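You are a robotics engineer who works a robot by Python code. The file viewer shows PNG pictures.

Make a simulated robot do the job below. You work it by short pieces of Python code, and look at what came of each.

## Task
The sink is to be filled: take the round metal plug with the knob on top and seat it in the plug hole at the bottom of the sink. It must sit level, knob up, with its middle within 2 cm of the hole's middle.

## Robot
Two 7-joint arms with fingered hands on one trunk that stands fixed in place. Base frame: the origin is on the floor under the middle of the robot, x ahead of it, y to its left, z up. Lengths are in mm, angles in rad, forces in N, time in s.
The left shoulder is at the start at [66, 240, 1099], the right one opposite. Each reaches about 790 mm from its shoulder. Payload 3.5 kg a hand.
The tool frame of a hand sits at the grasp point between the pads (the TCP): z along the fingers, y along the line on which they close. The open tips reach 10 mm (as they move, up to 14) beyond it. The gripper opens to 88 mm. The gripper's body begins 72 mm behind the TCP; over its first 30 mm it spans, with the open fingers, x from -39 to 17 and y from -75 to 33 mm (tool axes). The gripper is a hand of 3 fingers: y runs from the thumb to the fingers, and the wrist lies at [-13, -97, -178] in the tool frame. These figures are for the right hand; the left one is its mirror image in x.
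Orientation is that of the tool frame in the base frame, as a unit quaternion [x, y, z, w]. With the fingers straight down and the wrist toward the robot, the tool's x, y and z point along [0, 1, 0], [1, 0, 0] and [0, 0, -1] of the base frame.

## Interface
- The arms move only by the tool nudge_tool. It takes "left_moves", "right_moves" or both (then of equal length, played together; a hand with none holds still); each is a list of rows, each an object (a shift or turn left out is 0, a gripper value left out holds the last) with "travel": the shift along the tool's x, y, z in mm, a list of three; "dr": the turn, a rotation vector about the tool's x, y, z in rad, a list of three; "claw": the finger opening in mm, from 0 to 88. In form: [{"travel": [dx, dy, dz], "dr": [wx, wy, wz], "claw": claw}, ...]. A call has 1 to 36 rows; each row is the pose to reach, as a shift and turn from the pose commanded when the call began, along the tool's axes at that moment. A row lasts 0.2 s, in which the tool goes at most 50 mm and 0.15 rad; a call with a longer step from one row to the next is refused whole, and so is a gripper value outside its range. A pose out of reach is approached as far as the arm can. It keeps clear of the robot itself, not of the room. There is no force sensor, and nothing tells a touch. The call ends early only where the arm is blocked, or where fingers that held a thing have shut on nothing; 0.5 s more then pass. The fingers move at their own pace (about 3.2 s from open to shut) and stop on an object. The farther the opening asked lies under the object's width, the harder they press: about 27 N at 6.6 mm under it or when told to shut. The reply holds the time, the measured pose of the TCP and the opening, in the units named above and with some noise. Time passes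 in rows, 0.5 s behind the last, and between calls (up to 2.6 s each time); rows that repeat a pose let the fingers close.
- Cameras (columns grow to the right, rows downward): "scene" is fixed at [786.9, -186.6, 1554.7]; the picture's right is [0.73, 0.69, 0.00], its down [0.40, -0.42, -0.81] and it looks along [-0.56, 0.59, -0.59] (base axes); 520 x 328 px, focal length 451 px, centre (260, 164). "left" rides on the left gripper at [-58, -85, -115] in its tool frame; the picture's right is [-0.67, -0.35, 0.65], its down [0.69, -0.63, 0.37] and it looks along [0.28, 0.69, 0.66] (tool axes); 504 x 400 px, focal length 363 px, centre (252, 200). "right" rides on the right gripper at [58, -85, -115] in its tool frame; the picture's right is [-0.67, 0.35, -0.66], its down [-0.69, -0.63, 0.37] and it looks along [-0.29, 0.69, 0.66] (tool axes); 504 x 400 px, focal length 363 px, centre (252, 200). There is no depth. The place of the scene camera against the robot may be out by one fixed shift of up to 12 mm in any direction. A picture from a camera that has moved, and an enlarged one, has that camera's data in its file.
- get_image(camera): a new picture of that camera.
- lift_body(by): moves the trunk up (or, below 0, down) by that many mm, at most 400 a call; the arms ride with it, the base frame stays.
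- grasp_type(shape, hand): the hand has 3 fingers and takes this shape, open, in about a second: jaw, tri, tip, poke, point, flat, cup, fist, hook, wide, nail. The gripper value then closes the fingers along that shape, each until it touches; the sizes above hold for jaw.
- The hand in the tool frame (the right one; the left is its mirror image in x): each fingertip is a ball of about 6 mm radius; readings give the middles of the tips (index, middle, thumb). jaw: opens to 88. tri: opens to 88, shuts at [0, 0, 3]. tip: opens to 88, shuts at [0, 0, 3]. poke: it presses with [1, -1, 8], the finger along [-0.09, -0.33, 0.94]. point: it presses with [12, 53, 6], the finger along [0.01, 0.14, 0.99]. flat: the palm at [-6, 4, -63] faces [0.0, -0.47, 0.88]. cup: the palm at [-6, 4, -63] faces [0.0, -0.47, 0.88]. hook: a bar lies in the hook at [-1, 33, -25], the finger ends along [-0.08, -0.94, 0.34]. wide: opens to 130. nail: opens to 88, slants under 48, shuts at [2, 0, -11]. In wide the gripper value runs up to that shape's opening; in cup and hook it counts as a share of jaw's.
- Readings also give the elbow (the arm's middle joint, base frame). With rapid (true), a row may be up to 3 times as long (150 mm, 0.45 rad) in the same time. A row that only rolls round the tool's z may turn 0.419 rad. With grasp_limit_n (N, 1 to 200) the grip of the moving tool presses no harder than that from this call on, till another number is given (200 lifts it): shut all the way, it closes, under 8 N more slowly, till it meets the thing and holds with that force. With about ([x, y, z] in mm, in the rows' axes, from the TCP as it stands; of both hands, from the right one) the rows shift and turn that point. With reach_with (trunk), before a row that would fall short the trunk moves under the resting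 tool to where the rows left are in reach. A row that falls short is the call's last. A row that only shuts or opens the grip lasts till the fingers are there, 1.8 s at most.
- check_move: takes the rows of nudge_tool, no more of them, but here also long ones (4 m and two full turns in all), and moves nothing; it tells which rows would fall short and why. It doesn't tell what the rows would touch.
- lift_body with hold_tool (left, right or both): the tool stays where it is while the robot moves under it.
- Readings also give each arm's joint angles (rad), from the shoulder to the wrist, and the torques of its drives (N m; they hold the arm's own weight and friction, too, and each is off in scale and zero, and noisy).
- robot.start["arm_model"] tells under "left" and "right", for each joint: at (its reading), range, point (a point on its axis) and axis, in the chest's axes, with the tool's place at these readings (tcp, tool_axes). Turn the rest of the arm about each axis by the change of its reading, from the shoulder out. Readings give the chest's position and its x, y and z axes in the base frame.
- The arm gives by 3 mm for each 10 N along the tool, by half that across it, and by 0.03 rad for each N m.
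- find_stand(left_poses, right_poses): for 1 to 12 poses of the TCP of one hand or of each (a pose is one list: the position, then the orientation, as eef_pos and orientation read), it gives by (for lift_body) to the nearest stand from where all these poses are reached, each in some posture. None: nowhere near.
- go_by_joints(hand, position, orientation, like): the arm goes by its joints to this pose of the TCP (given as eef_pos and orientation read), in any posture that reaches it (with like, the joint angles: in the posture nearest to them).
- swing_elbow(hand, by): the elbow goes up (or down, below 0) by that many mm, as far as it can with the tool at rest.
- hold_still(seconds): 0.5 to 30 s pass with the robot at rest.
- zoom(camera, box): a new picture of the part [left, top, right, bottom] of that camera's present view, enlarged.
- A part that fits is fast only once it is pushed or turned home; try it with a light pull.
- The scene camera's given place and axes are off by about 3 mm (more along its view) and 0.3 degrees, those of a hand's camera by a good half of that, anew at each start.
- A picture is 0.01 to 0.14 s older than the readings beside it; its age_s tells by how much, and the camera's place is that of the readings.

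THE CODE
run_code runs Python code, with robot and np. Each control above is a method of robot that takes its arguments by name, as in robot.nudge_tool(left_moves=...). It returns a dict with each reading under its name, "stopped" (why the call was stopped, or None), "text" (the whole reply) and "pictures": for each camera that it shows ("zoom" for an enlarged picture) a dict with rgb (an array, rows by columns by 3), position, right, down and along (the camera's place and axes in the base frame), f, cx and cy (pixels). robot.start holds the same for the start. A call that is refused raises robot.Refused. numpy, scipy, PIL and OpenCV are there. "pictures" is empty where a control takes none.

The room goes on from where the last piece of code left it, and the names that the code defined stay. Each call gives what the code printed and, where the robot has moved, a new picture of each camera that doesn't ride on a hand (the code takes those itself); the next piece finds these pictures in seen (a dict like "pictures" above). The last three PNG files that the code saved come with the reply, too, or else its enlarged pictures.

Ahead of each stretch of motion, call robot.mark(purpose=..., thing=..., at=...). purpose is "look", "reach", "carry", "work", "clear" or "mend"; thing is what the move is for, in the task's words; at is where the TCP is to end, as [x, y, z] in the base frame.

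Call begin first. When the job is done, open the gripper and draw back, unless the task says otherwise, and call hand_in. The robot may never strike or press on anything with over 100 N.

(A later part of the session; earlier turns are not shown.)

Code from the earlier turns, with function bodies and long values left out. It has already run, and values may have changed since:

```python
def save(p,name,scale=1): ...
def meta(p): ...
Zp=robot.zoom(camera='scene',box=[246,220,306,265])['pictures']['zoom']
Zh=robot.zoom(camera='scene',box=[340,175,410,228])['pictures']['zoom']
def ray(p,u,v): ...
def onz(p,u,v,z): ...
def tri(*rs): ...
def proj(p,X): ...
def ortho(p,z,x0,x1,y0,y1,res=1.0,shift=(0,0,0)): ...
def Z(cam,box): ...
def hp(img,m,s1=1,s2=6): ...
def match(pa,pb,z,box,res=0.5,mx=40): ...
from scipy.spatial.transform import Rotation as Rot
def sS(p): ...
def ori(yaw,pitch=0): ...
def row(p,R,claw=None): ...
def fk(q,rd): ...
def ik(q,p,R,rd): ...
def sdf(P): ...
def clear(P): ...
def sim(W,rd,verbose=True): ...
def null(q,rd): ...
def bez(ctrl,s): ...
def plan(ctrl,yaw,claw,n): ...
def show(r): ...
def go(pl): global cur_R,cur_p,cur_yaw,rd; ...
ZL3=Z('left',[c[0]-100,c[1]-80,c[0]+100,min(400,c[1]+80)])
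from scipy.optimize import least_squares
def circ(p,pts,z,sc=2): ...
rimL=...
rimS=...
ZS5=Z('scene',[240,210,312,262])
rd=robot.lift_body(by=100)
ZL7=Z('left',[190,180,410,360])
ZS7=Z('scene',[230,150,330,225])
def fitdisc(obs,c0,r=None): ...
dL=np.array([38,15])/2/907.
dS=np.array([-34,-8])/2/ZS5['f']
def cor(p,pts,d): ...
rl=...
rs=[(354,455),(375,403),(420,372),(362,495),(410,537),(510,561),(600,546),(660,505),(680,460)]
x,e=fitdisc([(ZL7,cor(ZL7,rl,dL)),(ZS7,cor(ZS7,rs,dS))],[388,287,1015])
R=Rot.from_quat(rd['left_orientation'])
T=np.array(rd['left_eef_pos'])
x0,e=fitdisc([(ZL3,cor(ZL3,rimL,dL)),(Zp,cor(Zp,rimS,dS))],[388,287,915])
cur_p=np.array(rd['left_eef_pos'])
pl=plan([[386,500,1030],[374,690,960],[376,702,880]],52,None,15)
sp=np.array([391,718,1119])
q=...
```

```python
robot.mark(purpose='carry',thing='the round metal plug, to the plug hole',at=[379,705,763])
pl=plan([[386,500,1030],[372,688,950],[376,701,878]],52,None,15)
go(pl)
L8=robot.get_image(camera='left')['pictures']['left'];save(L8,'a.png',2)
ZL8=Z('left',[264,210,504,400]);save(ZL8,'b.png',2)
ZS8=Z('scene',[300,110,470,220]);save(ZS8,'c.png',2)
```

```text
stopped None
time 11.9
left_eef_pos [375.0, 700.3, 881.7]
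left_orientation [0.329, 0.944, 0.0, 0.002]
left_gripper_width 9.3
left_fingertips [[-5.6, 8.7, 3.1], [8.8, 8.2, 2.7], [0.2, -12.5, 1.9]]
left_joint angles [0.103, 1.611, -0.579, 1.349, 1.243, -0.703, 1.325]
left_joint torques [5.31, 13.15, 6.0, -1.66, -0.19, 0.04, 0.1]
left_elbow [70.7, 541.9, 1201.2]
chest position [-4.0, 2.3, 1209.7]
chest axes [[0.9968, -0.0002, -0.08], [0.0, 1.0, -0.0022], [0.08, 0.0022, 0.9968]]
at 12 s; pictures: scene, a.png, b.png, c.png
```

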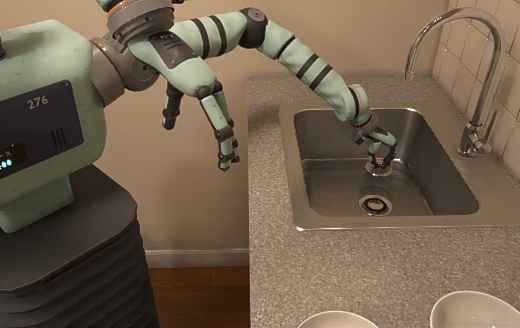

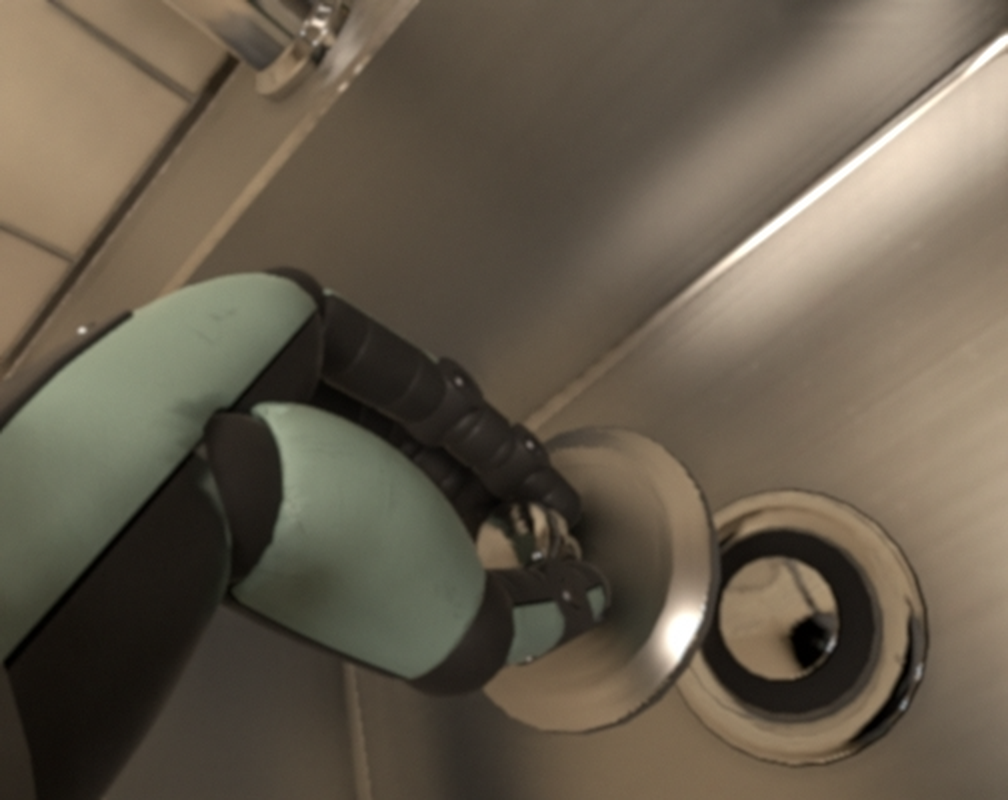

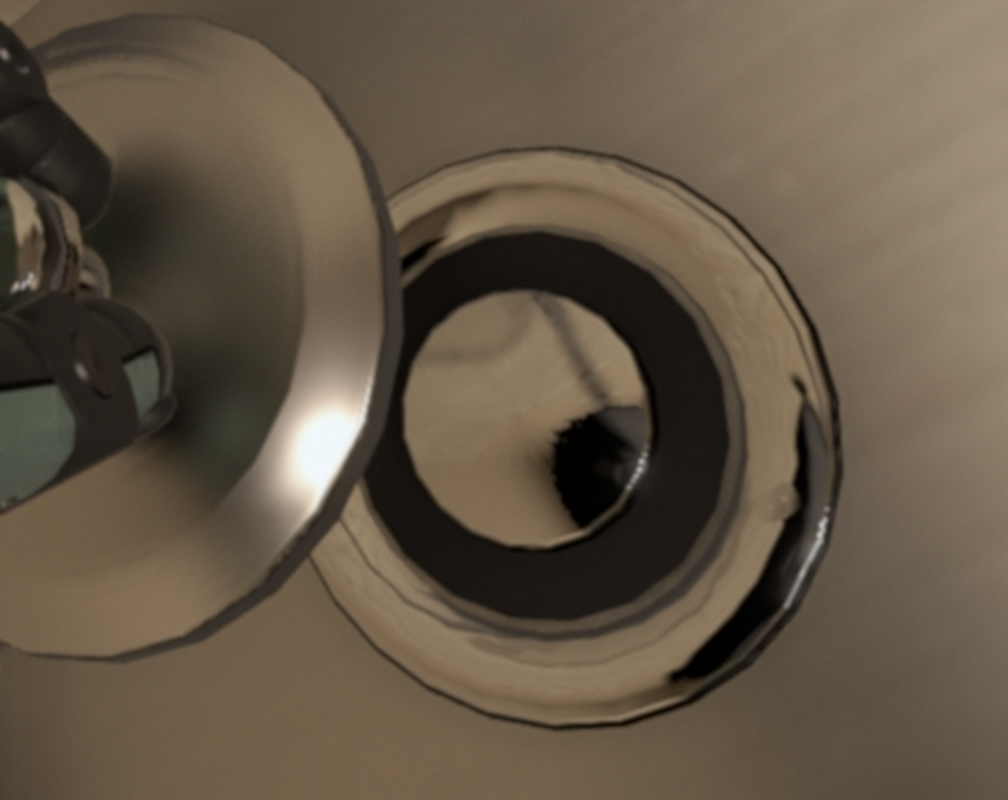

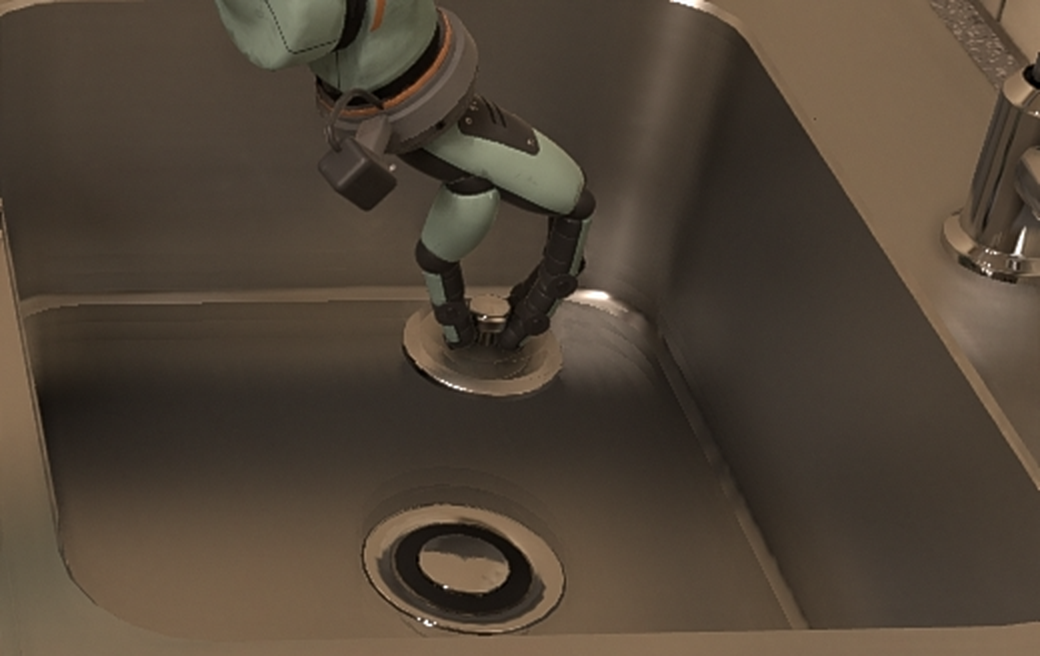

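```python
ZS9=Z('scene',[335,155,420,219]);save(ZS9,'a.png',2)
ZL9=Z('left',[190,190,410,375]);save(ZL9,'b.png',2)
hl=[(545,147),(640,165),(740,225),(810,322),(842,460),(815,580),(750,668),(660,718),(560,728),(450,700),(360,630),(312,560),(400,190),(460,160)]
hs=[(315,350),(335,293),(400,252),(490,240),(600,258),(690,310),(739,395),(715,465),(650,502),(570,512),(460,495),(370,442),(328,395)]
x,e=fitdisc([(ZL8,cor(ZL8,hl,dL)),(Zh,cor(Zh,hs,dS))],[379,705,746]);print('outer',x.round(3),e)
x,e=fitdisc([(ZL8,cor(ZL8,hl,dL*0)),(Zh,cor(Zh,hs,dS))],[379,705,746]);print('outer',x.round(3),e)
il=[(520,289),(590,308),(636,360),(650,425),(630,495),(585,535),(530,547),(460,520),(415,465),(403,405),(420,338),(465,300)]
is_=[(433,355),(455,317),(515,304),(580,322),(621,375),(600,412),(540,426),(470,405)]
x,e=fitdisc([(ZL8,cor(ZL8,il,dL)),(Zh,cor(Zh,is_,dS))],[379,705,746]);print('inner',x.round(3),e)
```

```text
outer [ 3.80160e+02  7.12429e+02  7.41308e+02 -1.30000e-02  1.00000e-02
  4.65720e+01] 1.138908882520063
outer [ 3.80622e+02  7.06944e+02  7.45052e+02  1.10000e-02 -3.00000e-03
  4.54040e+01] 2.421731047960513
inner [ 3.80184e+02  7.12942e+02  7.43099e+02 -3.50000e-02 -6.00000e-03
  2.08260e+01] 0.9966985647315028
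at 12 s; pictures: a.png, b.png
```

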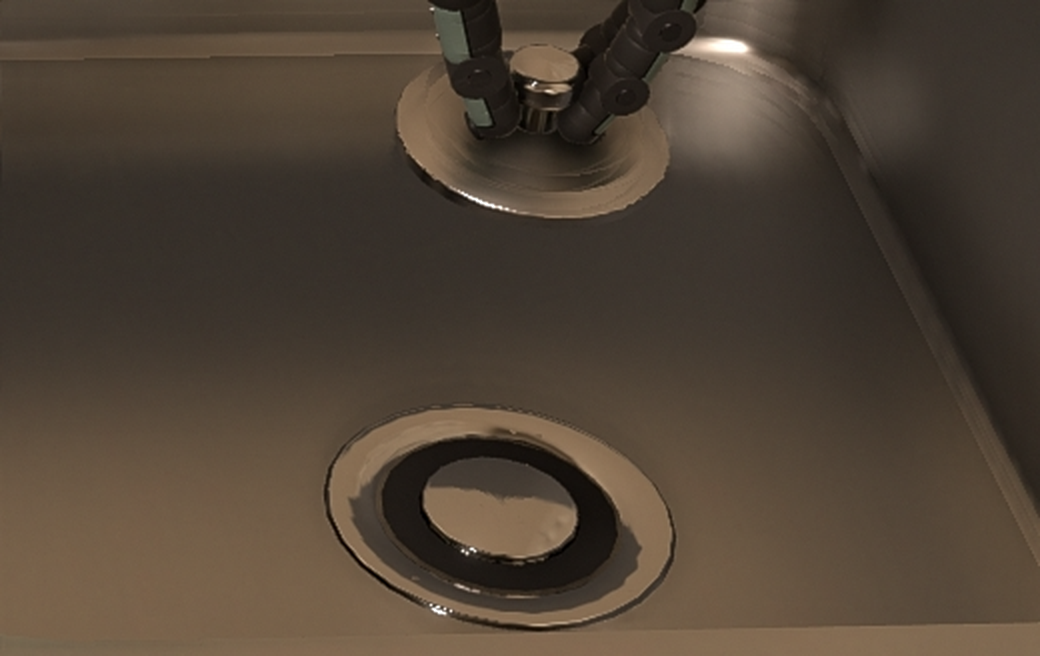

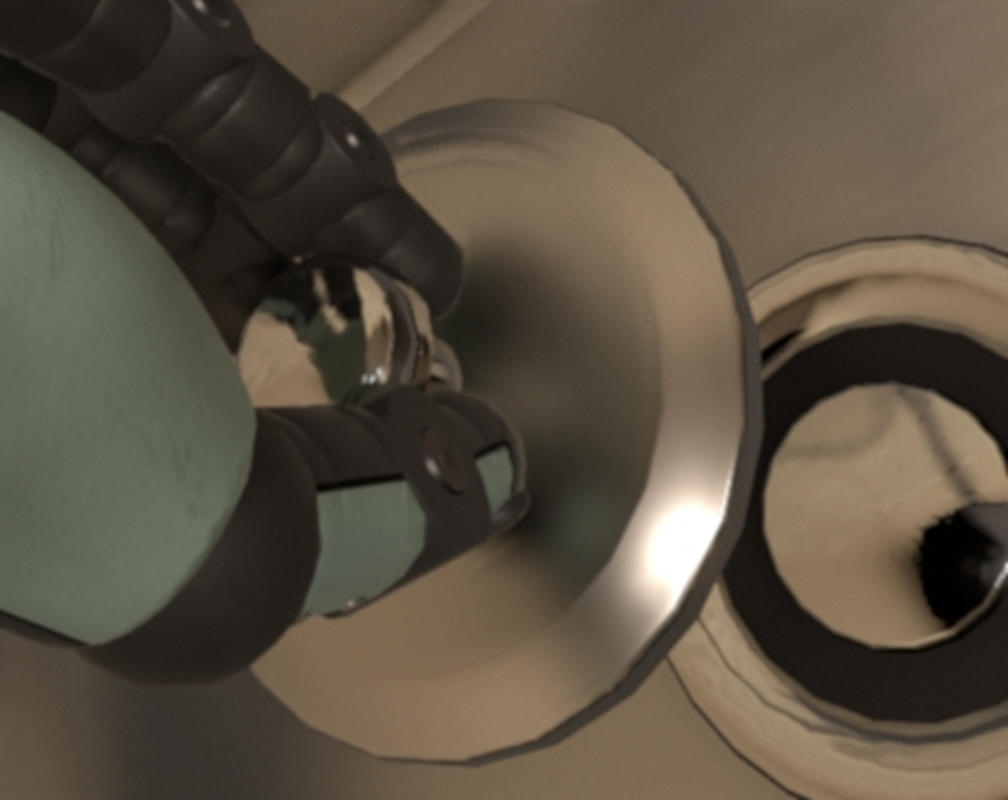

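```python
pl_=[(385,133),(480,98),(560,103),(620,130),(675,175),(720,245),(745,370),(735,480),(700,575),(640,660),(560,725),(465,760),(370,753),(295,720),(255,675)]
ps_=[(396,118),(408,82),(440,58),(410,158),(460,194),(550,217),(620,208),(660,180),(668,150),(655,112)]
R=Rot.from_quat(rd['left_orientation']);T=np.array(rd['left_eef_pos'])
for k in (1.0,0.7):
    xp,e=fitdisc([(ZL9,cor(ZL9,pl_,dL)),(ZS9,cor(ZS9,ps_,dS*k))],[375,702,870]);print('plug',xp.round(3).tolist(),e,R.inv().apply(xp[:3]-T))
    xh,e=fitdisc([(ZL8,cor(ZL8,hl,dL*k)),(Zh,cor(Zh,hs,dS*k))],[379,705,746]);print('hole',xh.round(3).tolist(),e)
    print((xh-xp)[:3])
```

```text
plug [371.671, 704.487, 867.676, 0.032, -0.025, 34.088] 1.1568721498991792 [ 5.26260463  1.19240999 14.00545678]
hole [380.16, 712.429, 741.308, -0.013, 0.01, 46.572] 1.138908882520063
[   8.48822947    7.94253872 -126.36863116]
plug [371.241, 702.488, 869.501, 0.038, -0.047, 33.522] 1.063735507617018 [ 4.35099843 -0.63796637 12.18148782]
hole [379.579, 709.623, 743.311, -0.01, 0.001, 46.022] 0.6542178844052984
[   8.33779108    7.13498074 -126.19032497]
at 12 s; pictures: none, as the robot has not moved
```

```python
d=np.array([8.0,7.3,-120.0]);c=cur_p+d
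robot.mark(purpose='carry',thing='the round metal plug, into the plug hole',at=(T+d).round(1).tolist())
p0=cur_p.copy()
pl=[]
for fz,fxy in ((.08,.15),(.24,.45),(.44,.75),(.63,.95),(.79,1),(.89,1),(.95,1),(.98,1),(1,1)):
    pl.append((p0+d*np.array([fxy,fxy,fz]),52,None))
go(pl)
ZL10=Z('left',[190,180,430,400]);save(ZL10,'a.png',2)
ZS10=Z('scene',[340,175,410,228]);save(ZS10,'b.png',2)
```

```text
stopped None
time 14.0
left_eef_pos [383.8, 709.3, 762.3]
left_orientation [0.328, 0.945, 0.002, 0.003]
left_gripper_width 8.7
left_fingertips [[-5.6, 8.7, 3.1], [9.7, 8.0, 3.1], [0.2, -12.5, 1.9]]
left_joint angles [0.264, 1.225, -0.649, 0.92, 1.08, -0.565, 1.105]
left_joint torques [5.95, 10.13, 3.54, -0.33, 0.1, -0.03, -0.04]
left_elbow [106.0, 515.1, 1095.2]
chest position [-5.5, 2.5, 1209.0]
chest axes [[0.9968, -0.0001, -0.0795], [-0.0001, 1.0, -0.0016], [0.0795, 0.0016, 0.9968]]
at 14 s; pictures: scene, a.png, b.png
```

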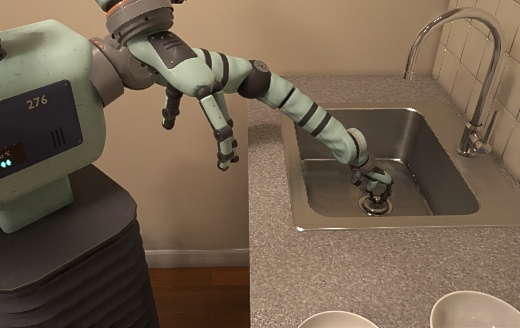

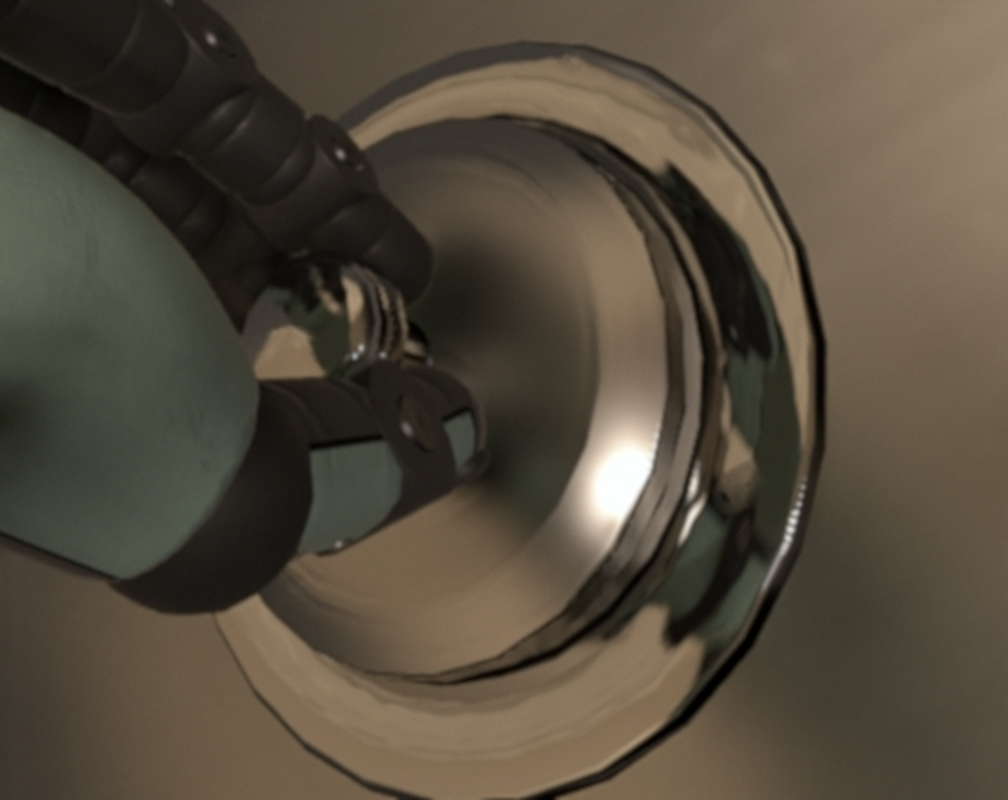

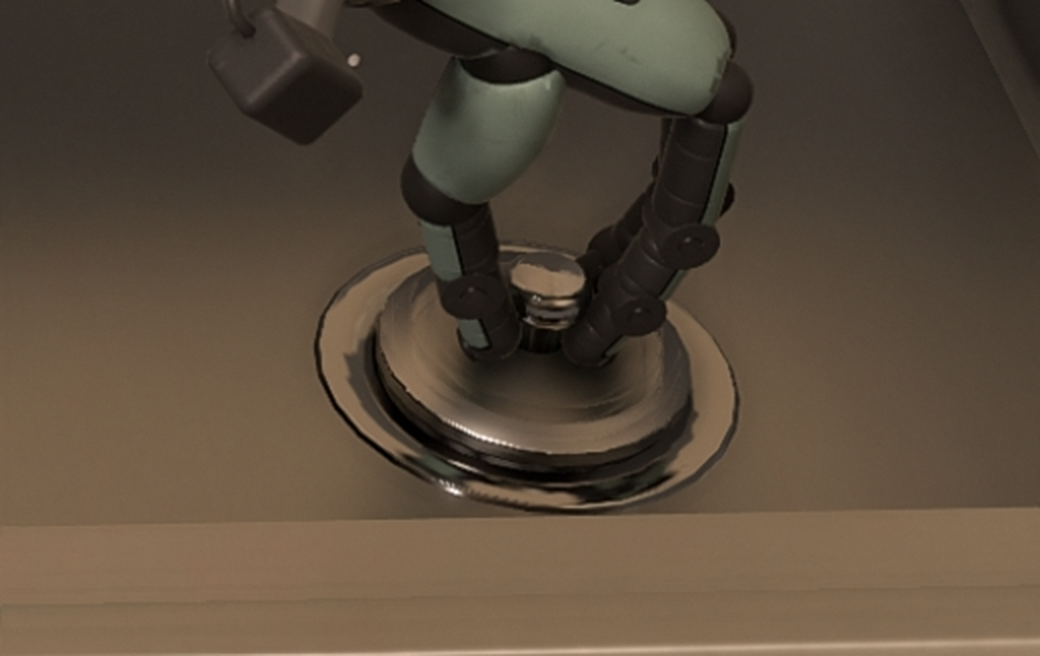

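```python
h2=[(540,41),(640,62),(735,138),(797,243),(825,380),(815,490),(765,620),(680,730),(590,785),(385,793),(300,742),(245,675),(215,615),(345,115),(440,58)]
p2=[(380,143),(470,118),(550,133),(620,192),(660,280),(668,400),(640,500),(590,580),(520,642),(430,676),(350,664),(290,632)]
s2=[(379,330),(392,293),(425,268),(392,378),(445,425),(500,447),(570,456),(640,443),(685,410),(692,380),(668,320)]
for k in (1.0,0.7):
    xp,e=fitdisc([(ZL10,cor(ZL10,p2,dL*k)),(ZS10,cor(ZS10,s2,dS*k))],[380,710,750]);print('plug',xp.round(3).tolist(),e)
    xh,e=fitdisc([(ZL10,cor(ZL10,h2,dL*k)),(Zh,cor(Zh,hs,dS*k))],[379,705,746]);print('hole',xh.round(3).tolist(),e)
    print((xh-xp)[:3])
```

```text
plug [380.678, 714.355, 746.096, 0.002, -0.0, 34.259] 0.9416698221356441
hole [381.045, 711.112, 742.849, -0.013, 0.005, 46.417] 1.1147917014016642
[ 0.36784084 -3.24282368 -3.24718017]
plug [380.183, 711.17, 748.514, 0.014, -0.014, 33.646] 1.0246958026173587
hole [380.476, 708.372, 744.671, -0.01, -0.004, 45.68] 0.7390057734236066
[ 0.29309908 -2.79816764 -3.84321535]
at 14 s; pictures: none, as the robot has not moved
```

```python
end=[325,555,1010]
pl=plan([cur_p+[0,0,130],[350,630,970],end],40,None,11)
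q=np.array(rd['left_joint angles'])
for p,y,_ in pl:
    q=ik(q,p,ori(y),rd);pp,_,P=fk(q,rd)
    print(p.round(),round(y),P[3].round(),clear(P),[round(min(np.linalg.norm(X-sp-[0,0,h]) for h in (0,40,80))) for X in (P[5],P[6],p+[0,0,70])])
robot.mark(purpose='clear',thing='the round metal plug, seated in the plug hole',at=end)
rd=robot.nudge_tool(left_moves=[{'claw':44}]);show(rd)
if rd['left_gripper_width']>35 and not rd['stopped']:
    go(pl)
ZS11=Z('scene',[340,175,410,228]);save(ZS11,'a.png',2)
L11=robot.get_image(camera='left')['pictures']['left'];save(L11,'b.png',2)
```

```text
[384. 708. 773.] 51 [ 102.  516. 1101.] [183, 134, 93, 124] [201, 226, 276]
[383. 706. 796.] 51 [  92.  525. 1120.] [202, 155, 111, 130] [183, 205, 253]
[381. 701. 825.] 49 [  81.  534. 1146.] [228, 183, 133, 141] [165, 181, 225]
[377. 691. 858.] 48 [  69.  540. 1179.] [261, 217, 155, 153] [152, 158, 193]
[370. 676. 891.] 47 [  60.  542. 1219.] [301, 256, 175, 162] [150, 143, 164]
[362. 656. 923.] 45 [  58.  536. 1266.] [339, 300, 195, 172] [162, 143, 143]
[353. 633. 951.] 44 [  66.  520. 1318.] [364, 345, 216, 185] [185, 155, 135]
[344. 609. 973.] 43 [  75.  498. 1360.] [371, 382, 235, 198] [208, 176, 141]
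[336. 586. 991.] 41 [  73.  481. 1386.] [371, 405, 251, 210] [231, 199, 154]
[ 329.  567. 1003.] 41 [  68.  470. 1401.] [370, 419, 263, 220] [250, 218, 169]
[ 325.  555. 1010.] 40 [  64.  463. 1409.] [370, 427, 270, 226] [262, 230, 180]
stopped None
time 16.3
left_eef_pos [384.2, 709.0, 760.5]
left_orientation [0.329, 0.944, 0.002, 0.002]
left_gripper_width 49.1
left_fingertips [[-5.1, 28.1, 3.4], [9.8, 29.6, 3.5], [0.6, -33.4, 3.1]]
left_joint angles [0.265, 1.222, -0.649, 0.92, 1.075, -0.567, 1.107]
left_joint torques [4.89, 11.09, 3.53, -0.28, 0.12, -0.24, 0.04]
left_elbow [103.5, 512.0, 1095.8]
chest position [-4.3, 2.2, 1209.2]
chest axes [[0.9968, -0.0002, -0.08], [0.0, 1.0, -0.0019], [0.08, 0.0019, 0.9968]]
stopped stopped in row 3 (left hand): the held thing left the tool; the commanded pose is now the measured one
time 17.3
left_eef_pos [380.5, 702.4, 826.9]
left_orientation [0.345, 0.938, -0.001, 0.0]
left_gripper_width 40.8
left_fingertips [[-5.1, 28.1, 3.4], [9.1, 28.1, 3.1], [-0.6, -28.3, 3.1]]
left_joint angles [0.157, 1.429, -0.592, 1.197, 1.145, -0.663, 1.215]
left_joint torques [6.16, 12.67, 5.21, -1.03, -0.14, 0.07, 0.11]
left_elbow [77.5, 535.3, 1147.4]
chest position [-4.7, 2.1, 1209.1]
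chest axes [[0.9968, -0.0002, -0.0797], [0.0001, 1.0, -0.0019], [0.0797, 0.0018, 0.9968]]
at 17 s; pictures: scene, a.png, b.png
```

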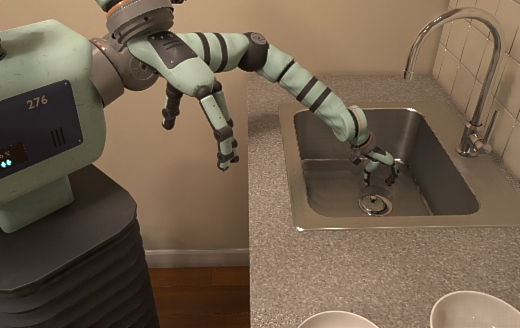

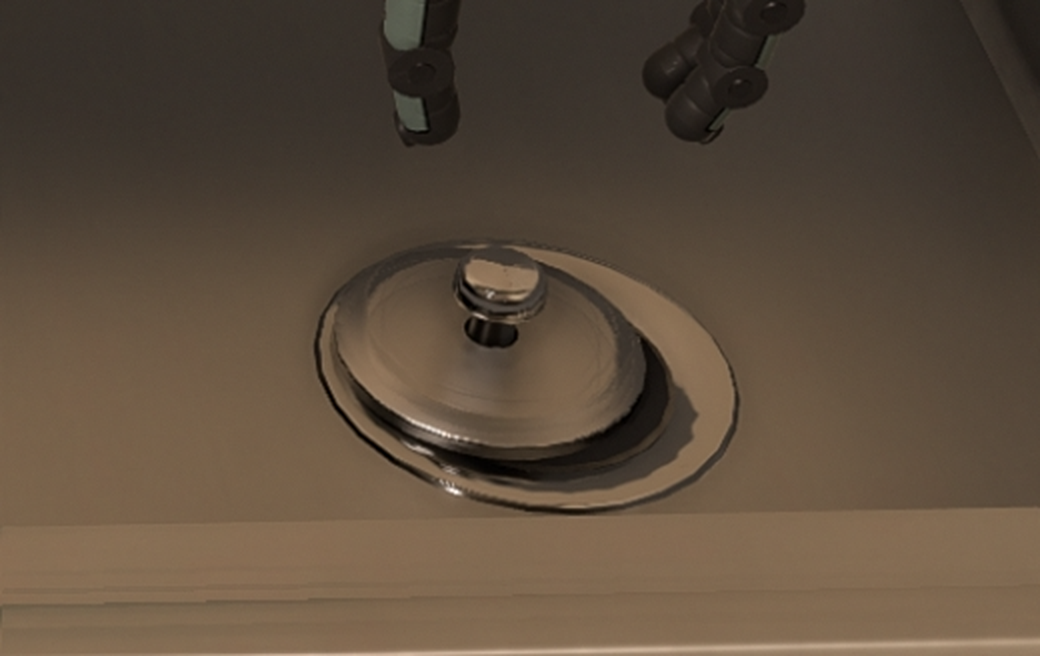

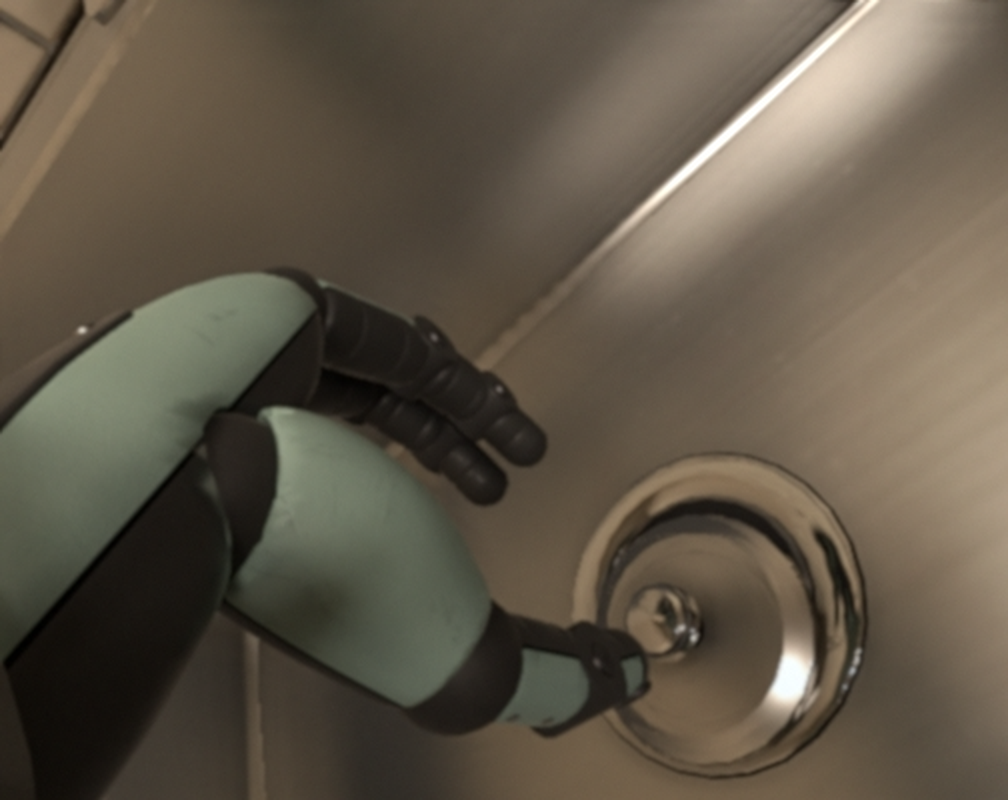

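```python
ZL12=Z('left',[255,220,470,392]);save(ZL12,'a.png',2)
ZS12=Z('scene',[350,188,402,221]);save(ZS12,'b.png',2)
```

```text
at 17 s; pictures: a.png, b.png
```

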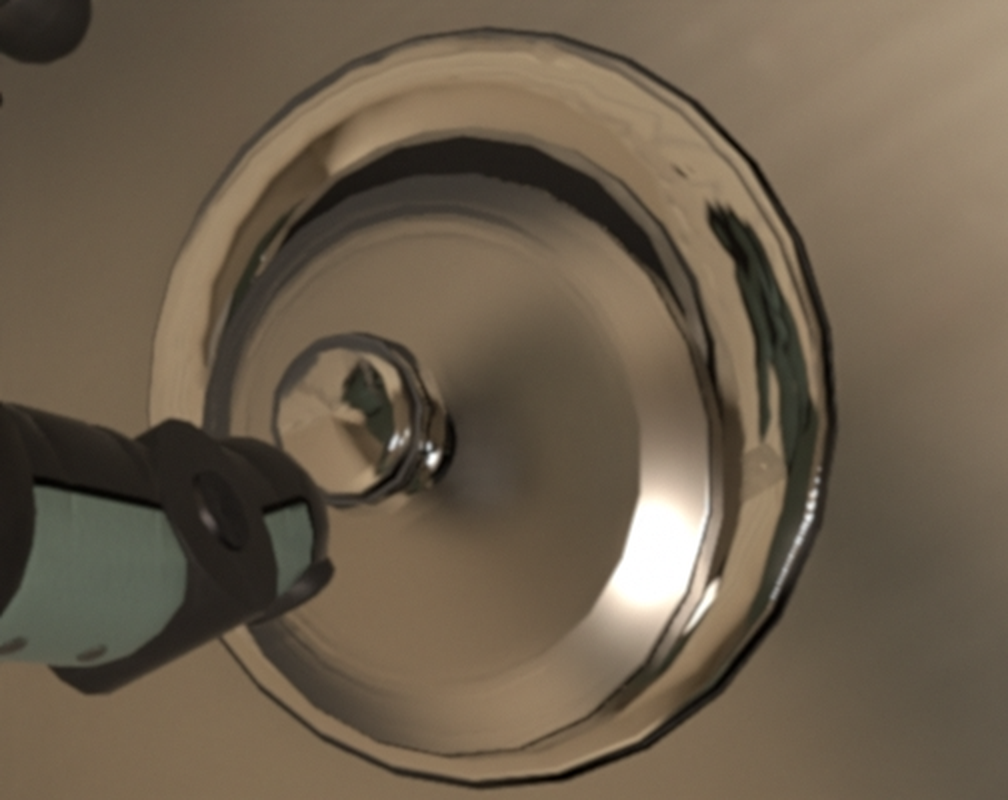

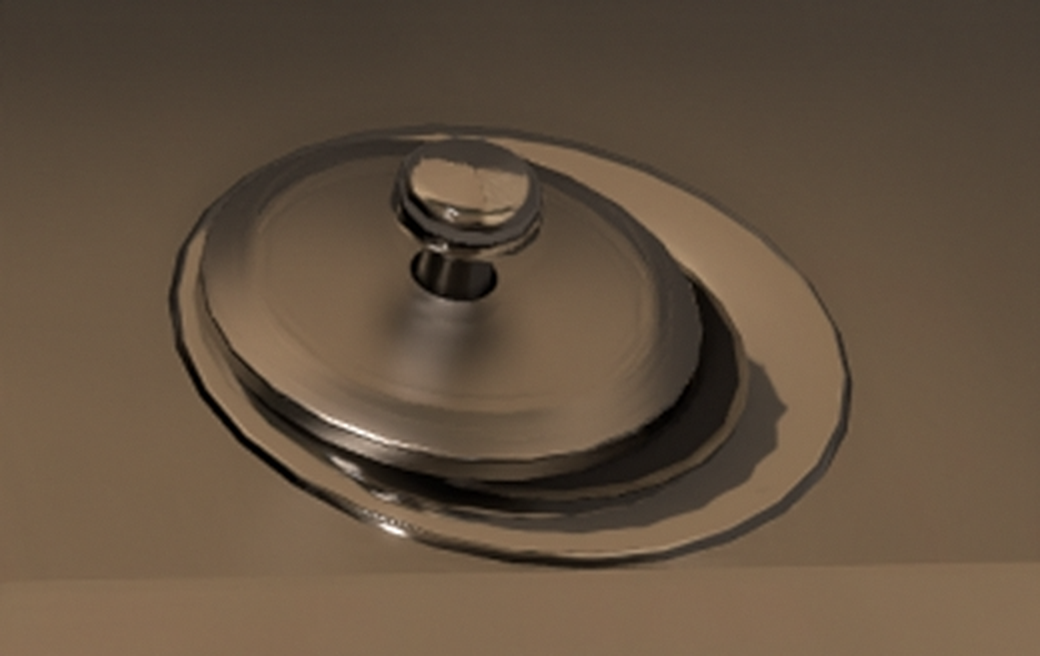

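```python
h3=[(490,27),(620,55),(700,103),(797,238),(829,330),(835,430),(820,530),(780,618),(725,692),(650,748),(570,777),(480,788),(390,773),(305,732),(240,668),(149,400),(160,295),(195,215),(285,105),(380,48)]
p3=[(460,171),(540,188),(600,225),(660,290),(700,385),(709,490),(688,580),(645,665),(580,722),(490,753),(400,750),(320,715),(262,655),(207,400),(230,320),(280,245),(370,186)]
hs3=[(168,300),(195,225),(290,148),(440,123),(600,148),(750,225),(830,320),(851,390),(820,475),(740,535),(600,567),(450,553),(300,490),(205,400)]
s3=[(200,270),(215,215),(280,163),(360,136),(570,175),(650,232),(695,295),(700,350),(660,418),(580,454),(500,462),(400,447),(300,405),(230,345)]
for k in (1.0,0.7):
    xp,e=fitdisc([(ZL12,cor(ZL12,p3,dL*k)),(ZS12,cor(ZS12,s3,dS*k))],[375,705,750]);print('plug',xp.round(3).tolist(),e)
    xh,e=fitdisc([(ZL12,cor(ZL12,h3,dL*k)),(ZS12,cor(ZS12,hs3,dS*k))],[379,705,746]);print('hole',xh.round(3).tolist(),e)
    print((xh-xp)[:3],np.linalg.norm((xh-xp)[:2]),np.degrees(np.linalg.norm((xh-xp)[3:5])))
```

```text
plug [371.683, 709.107, 746.107, -0.005, 0.013, 34.591] 1.2060957392002862
hole [380.272, 710.835, 742.5, -0.012, -0.004, 46.622] 1.5853795725498045
[ 8.58894084  1.72758462 -3.60711454] 8.760961901131132 1.0936820422171738
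plug [371.221, 706.102, 748.323, 0.004, 0.006, 34.052] 0.7054040262823662
hole [379.746, 707.98, 744.521, -0.004, -0.01, 45.927] 1.1465832503211217
[ 8.52569732  1.87803081 -3.80269293] 8.730092473688979 1.0025907237507512
at 17 s; pictures: none, as the robot has not moved
```

```python
cur_p=np.array(rd['left_eef_pos']);cur_R=Rot.from_quat(rd['left_orientation'])
yv=cur_R.apply([0,1,0]);cur_yaw=float(np.degrees(np.arctan2(yv[1],yv[0])));print(cur_yaw)
robot.mark(purpose='clear',thing='the round metal plug, seated in the plug hole',at=end)
go(plan([[368,672,930],end],40,88,9))
ZS13=Z('scene',[350,188,402,221]);save(ZS13,'a.png',2)
S2=robot.get_image(camera='scene')['pictures']['scene'];save(S2,'b.png',2.5)
print(np.abs(ZS13['rgb'].astype(float)-ZS12['rgb']).mean())
```

```text
49.61253121801279
stopped None
time 20.5
left_eef_pos [324.9, 553.2, 1010.2]
left_orientation [0.423, 0.906, 0.0, -0.001]
left_gripper_width 87.7
left_fingertips [[-3.8, 48.4, 1.4], [9.0, 50.4, 3.6], [0.6, -50.1, 1.0]]
left_joint angles [0.068, 2.388, -0.782, 2.147, 0.934, -0.428, 1.981]
left_joint torques [4.96, 9.36, 3.28, -2.49, -0.08, -0.24, 0.1]
left_elbow [64.9, 460.2, 1409.8]
chest position [-4.3, 2.2, 1209.1]
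chest axes [[0.9968, -0.0002, -0.08], [0.0, 1.0, -0.0019], [0.08, 0.0019, 0.9968]]
1.4888739055659788
at 20 s; pictures: scene, a.png, b.png
```

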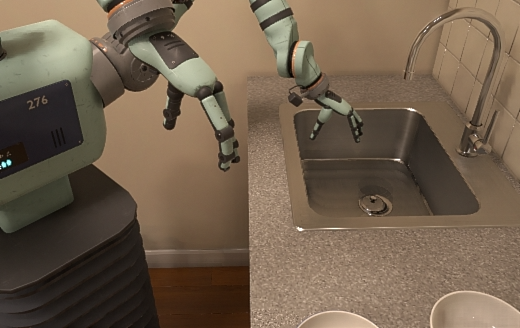

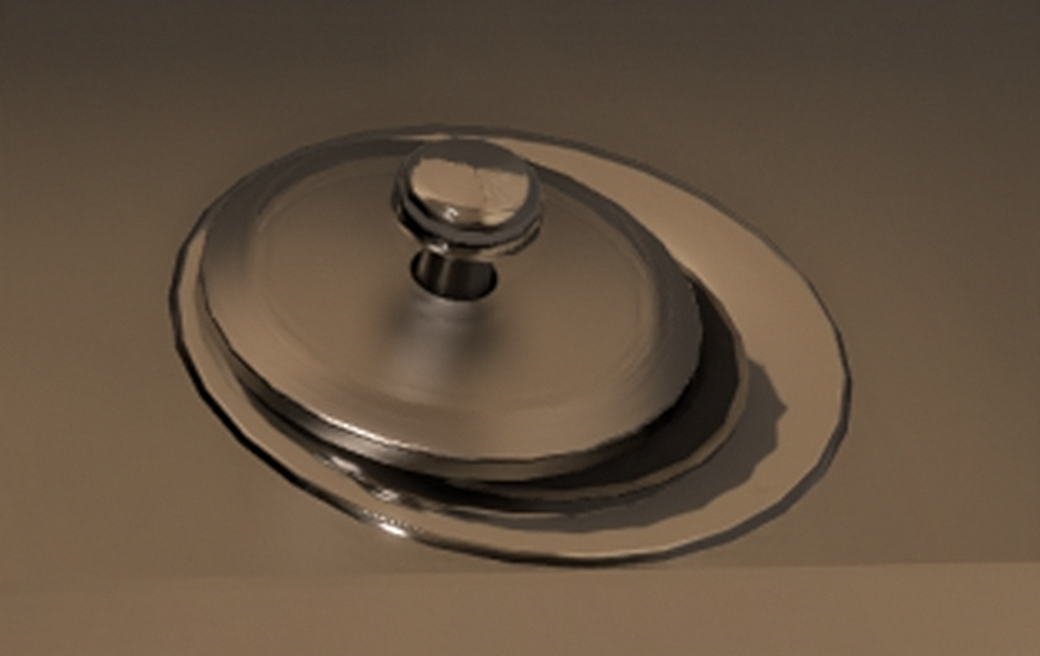

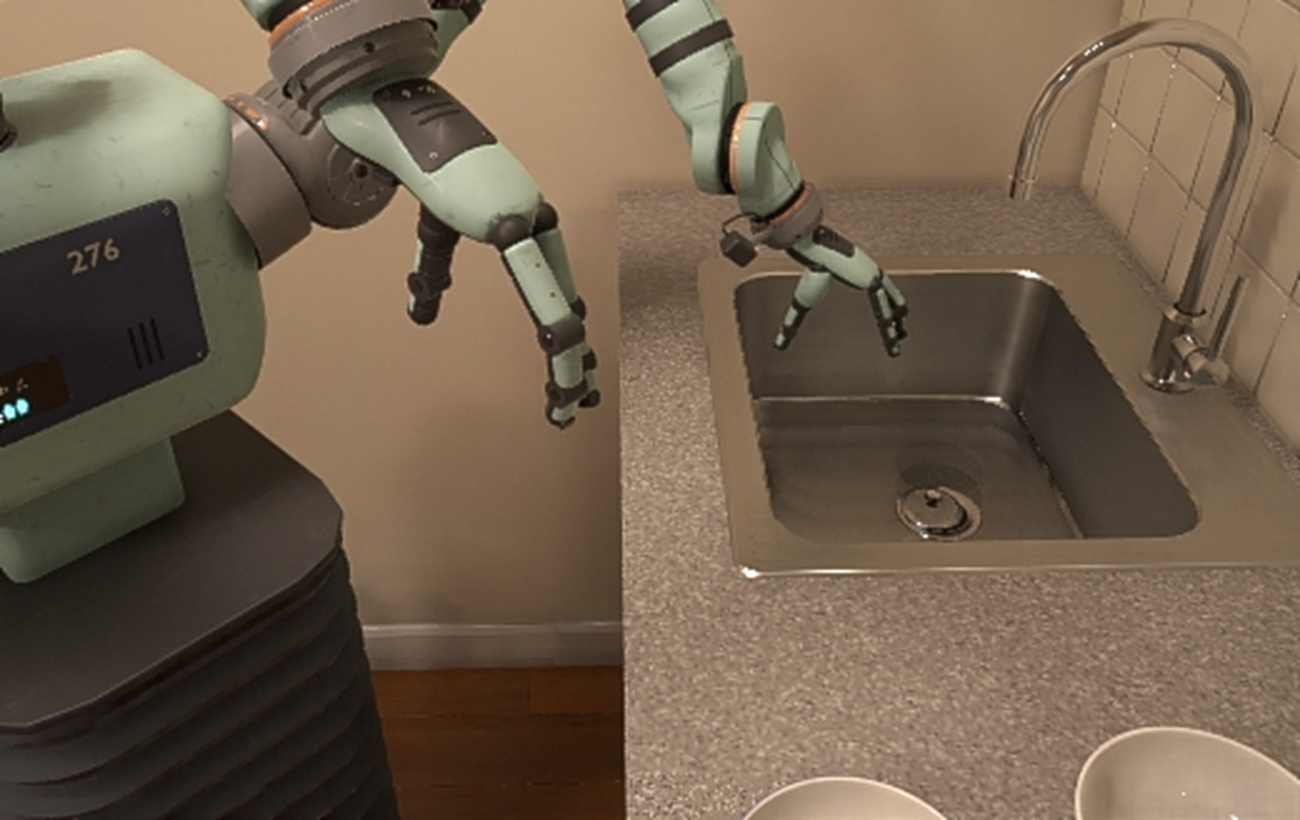

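Request:
hand_in()

```text
Handed in.
```

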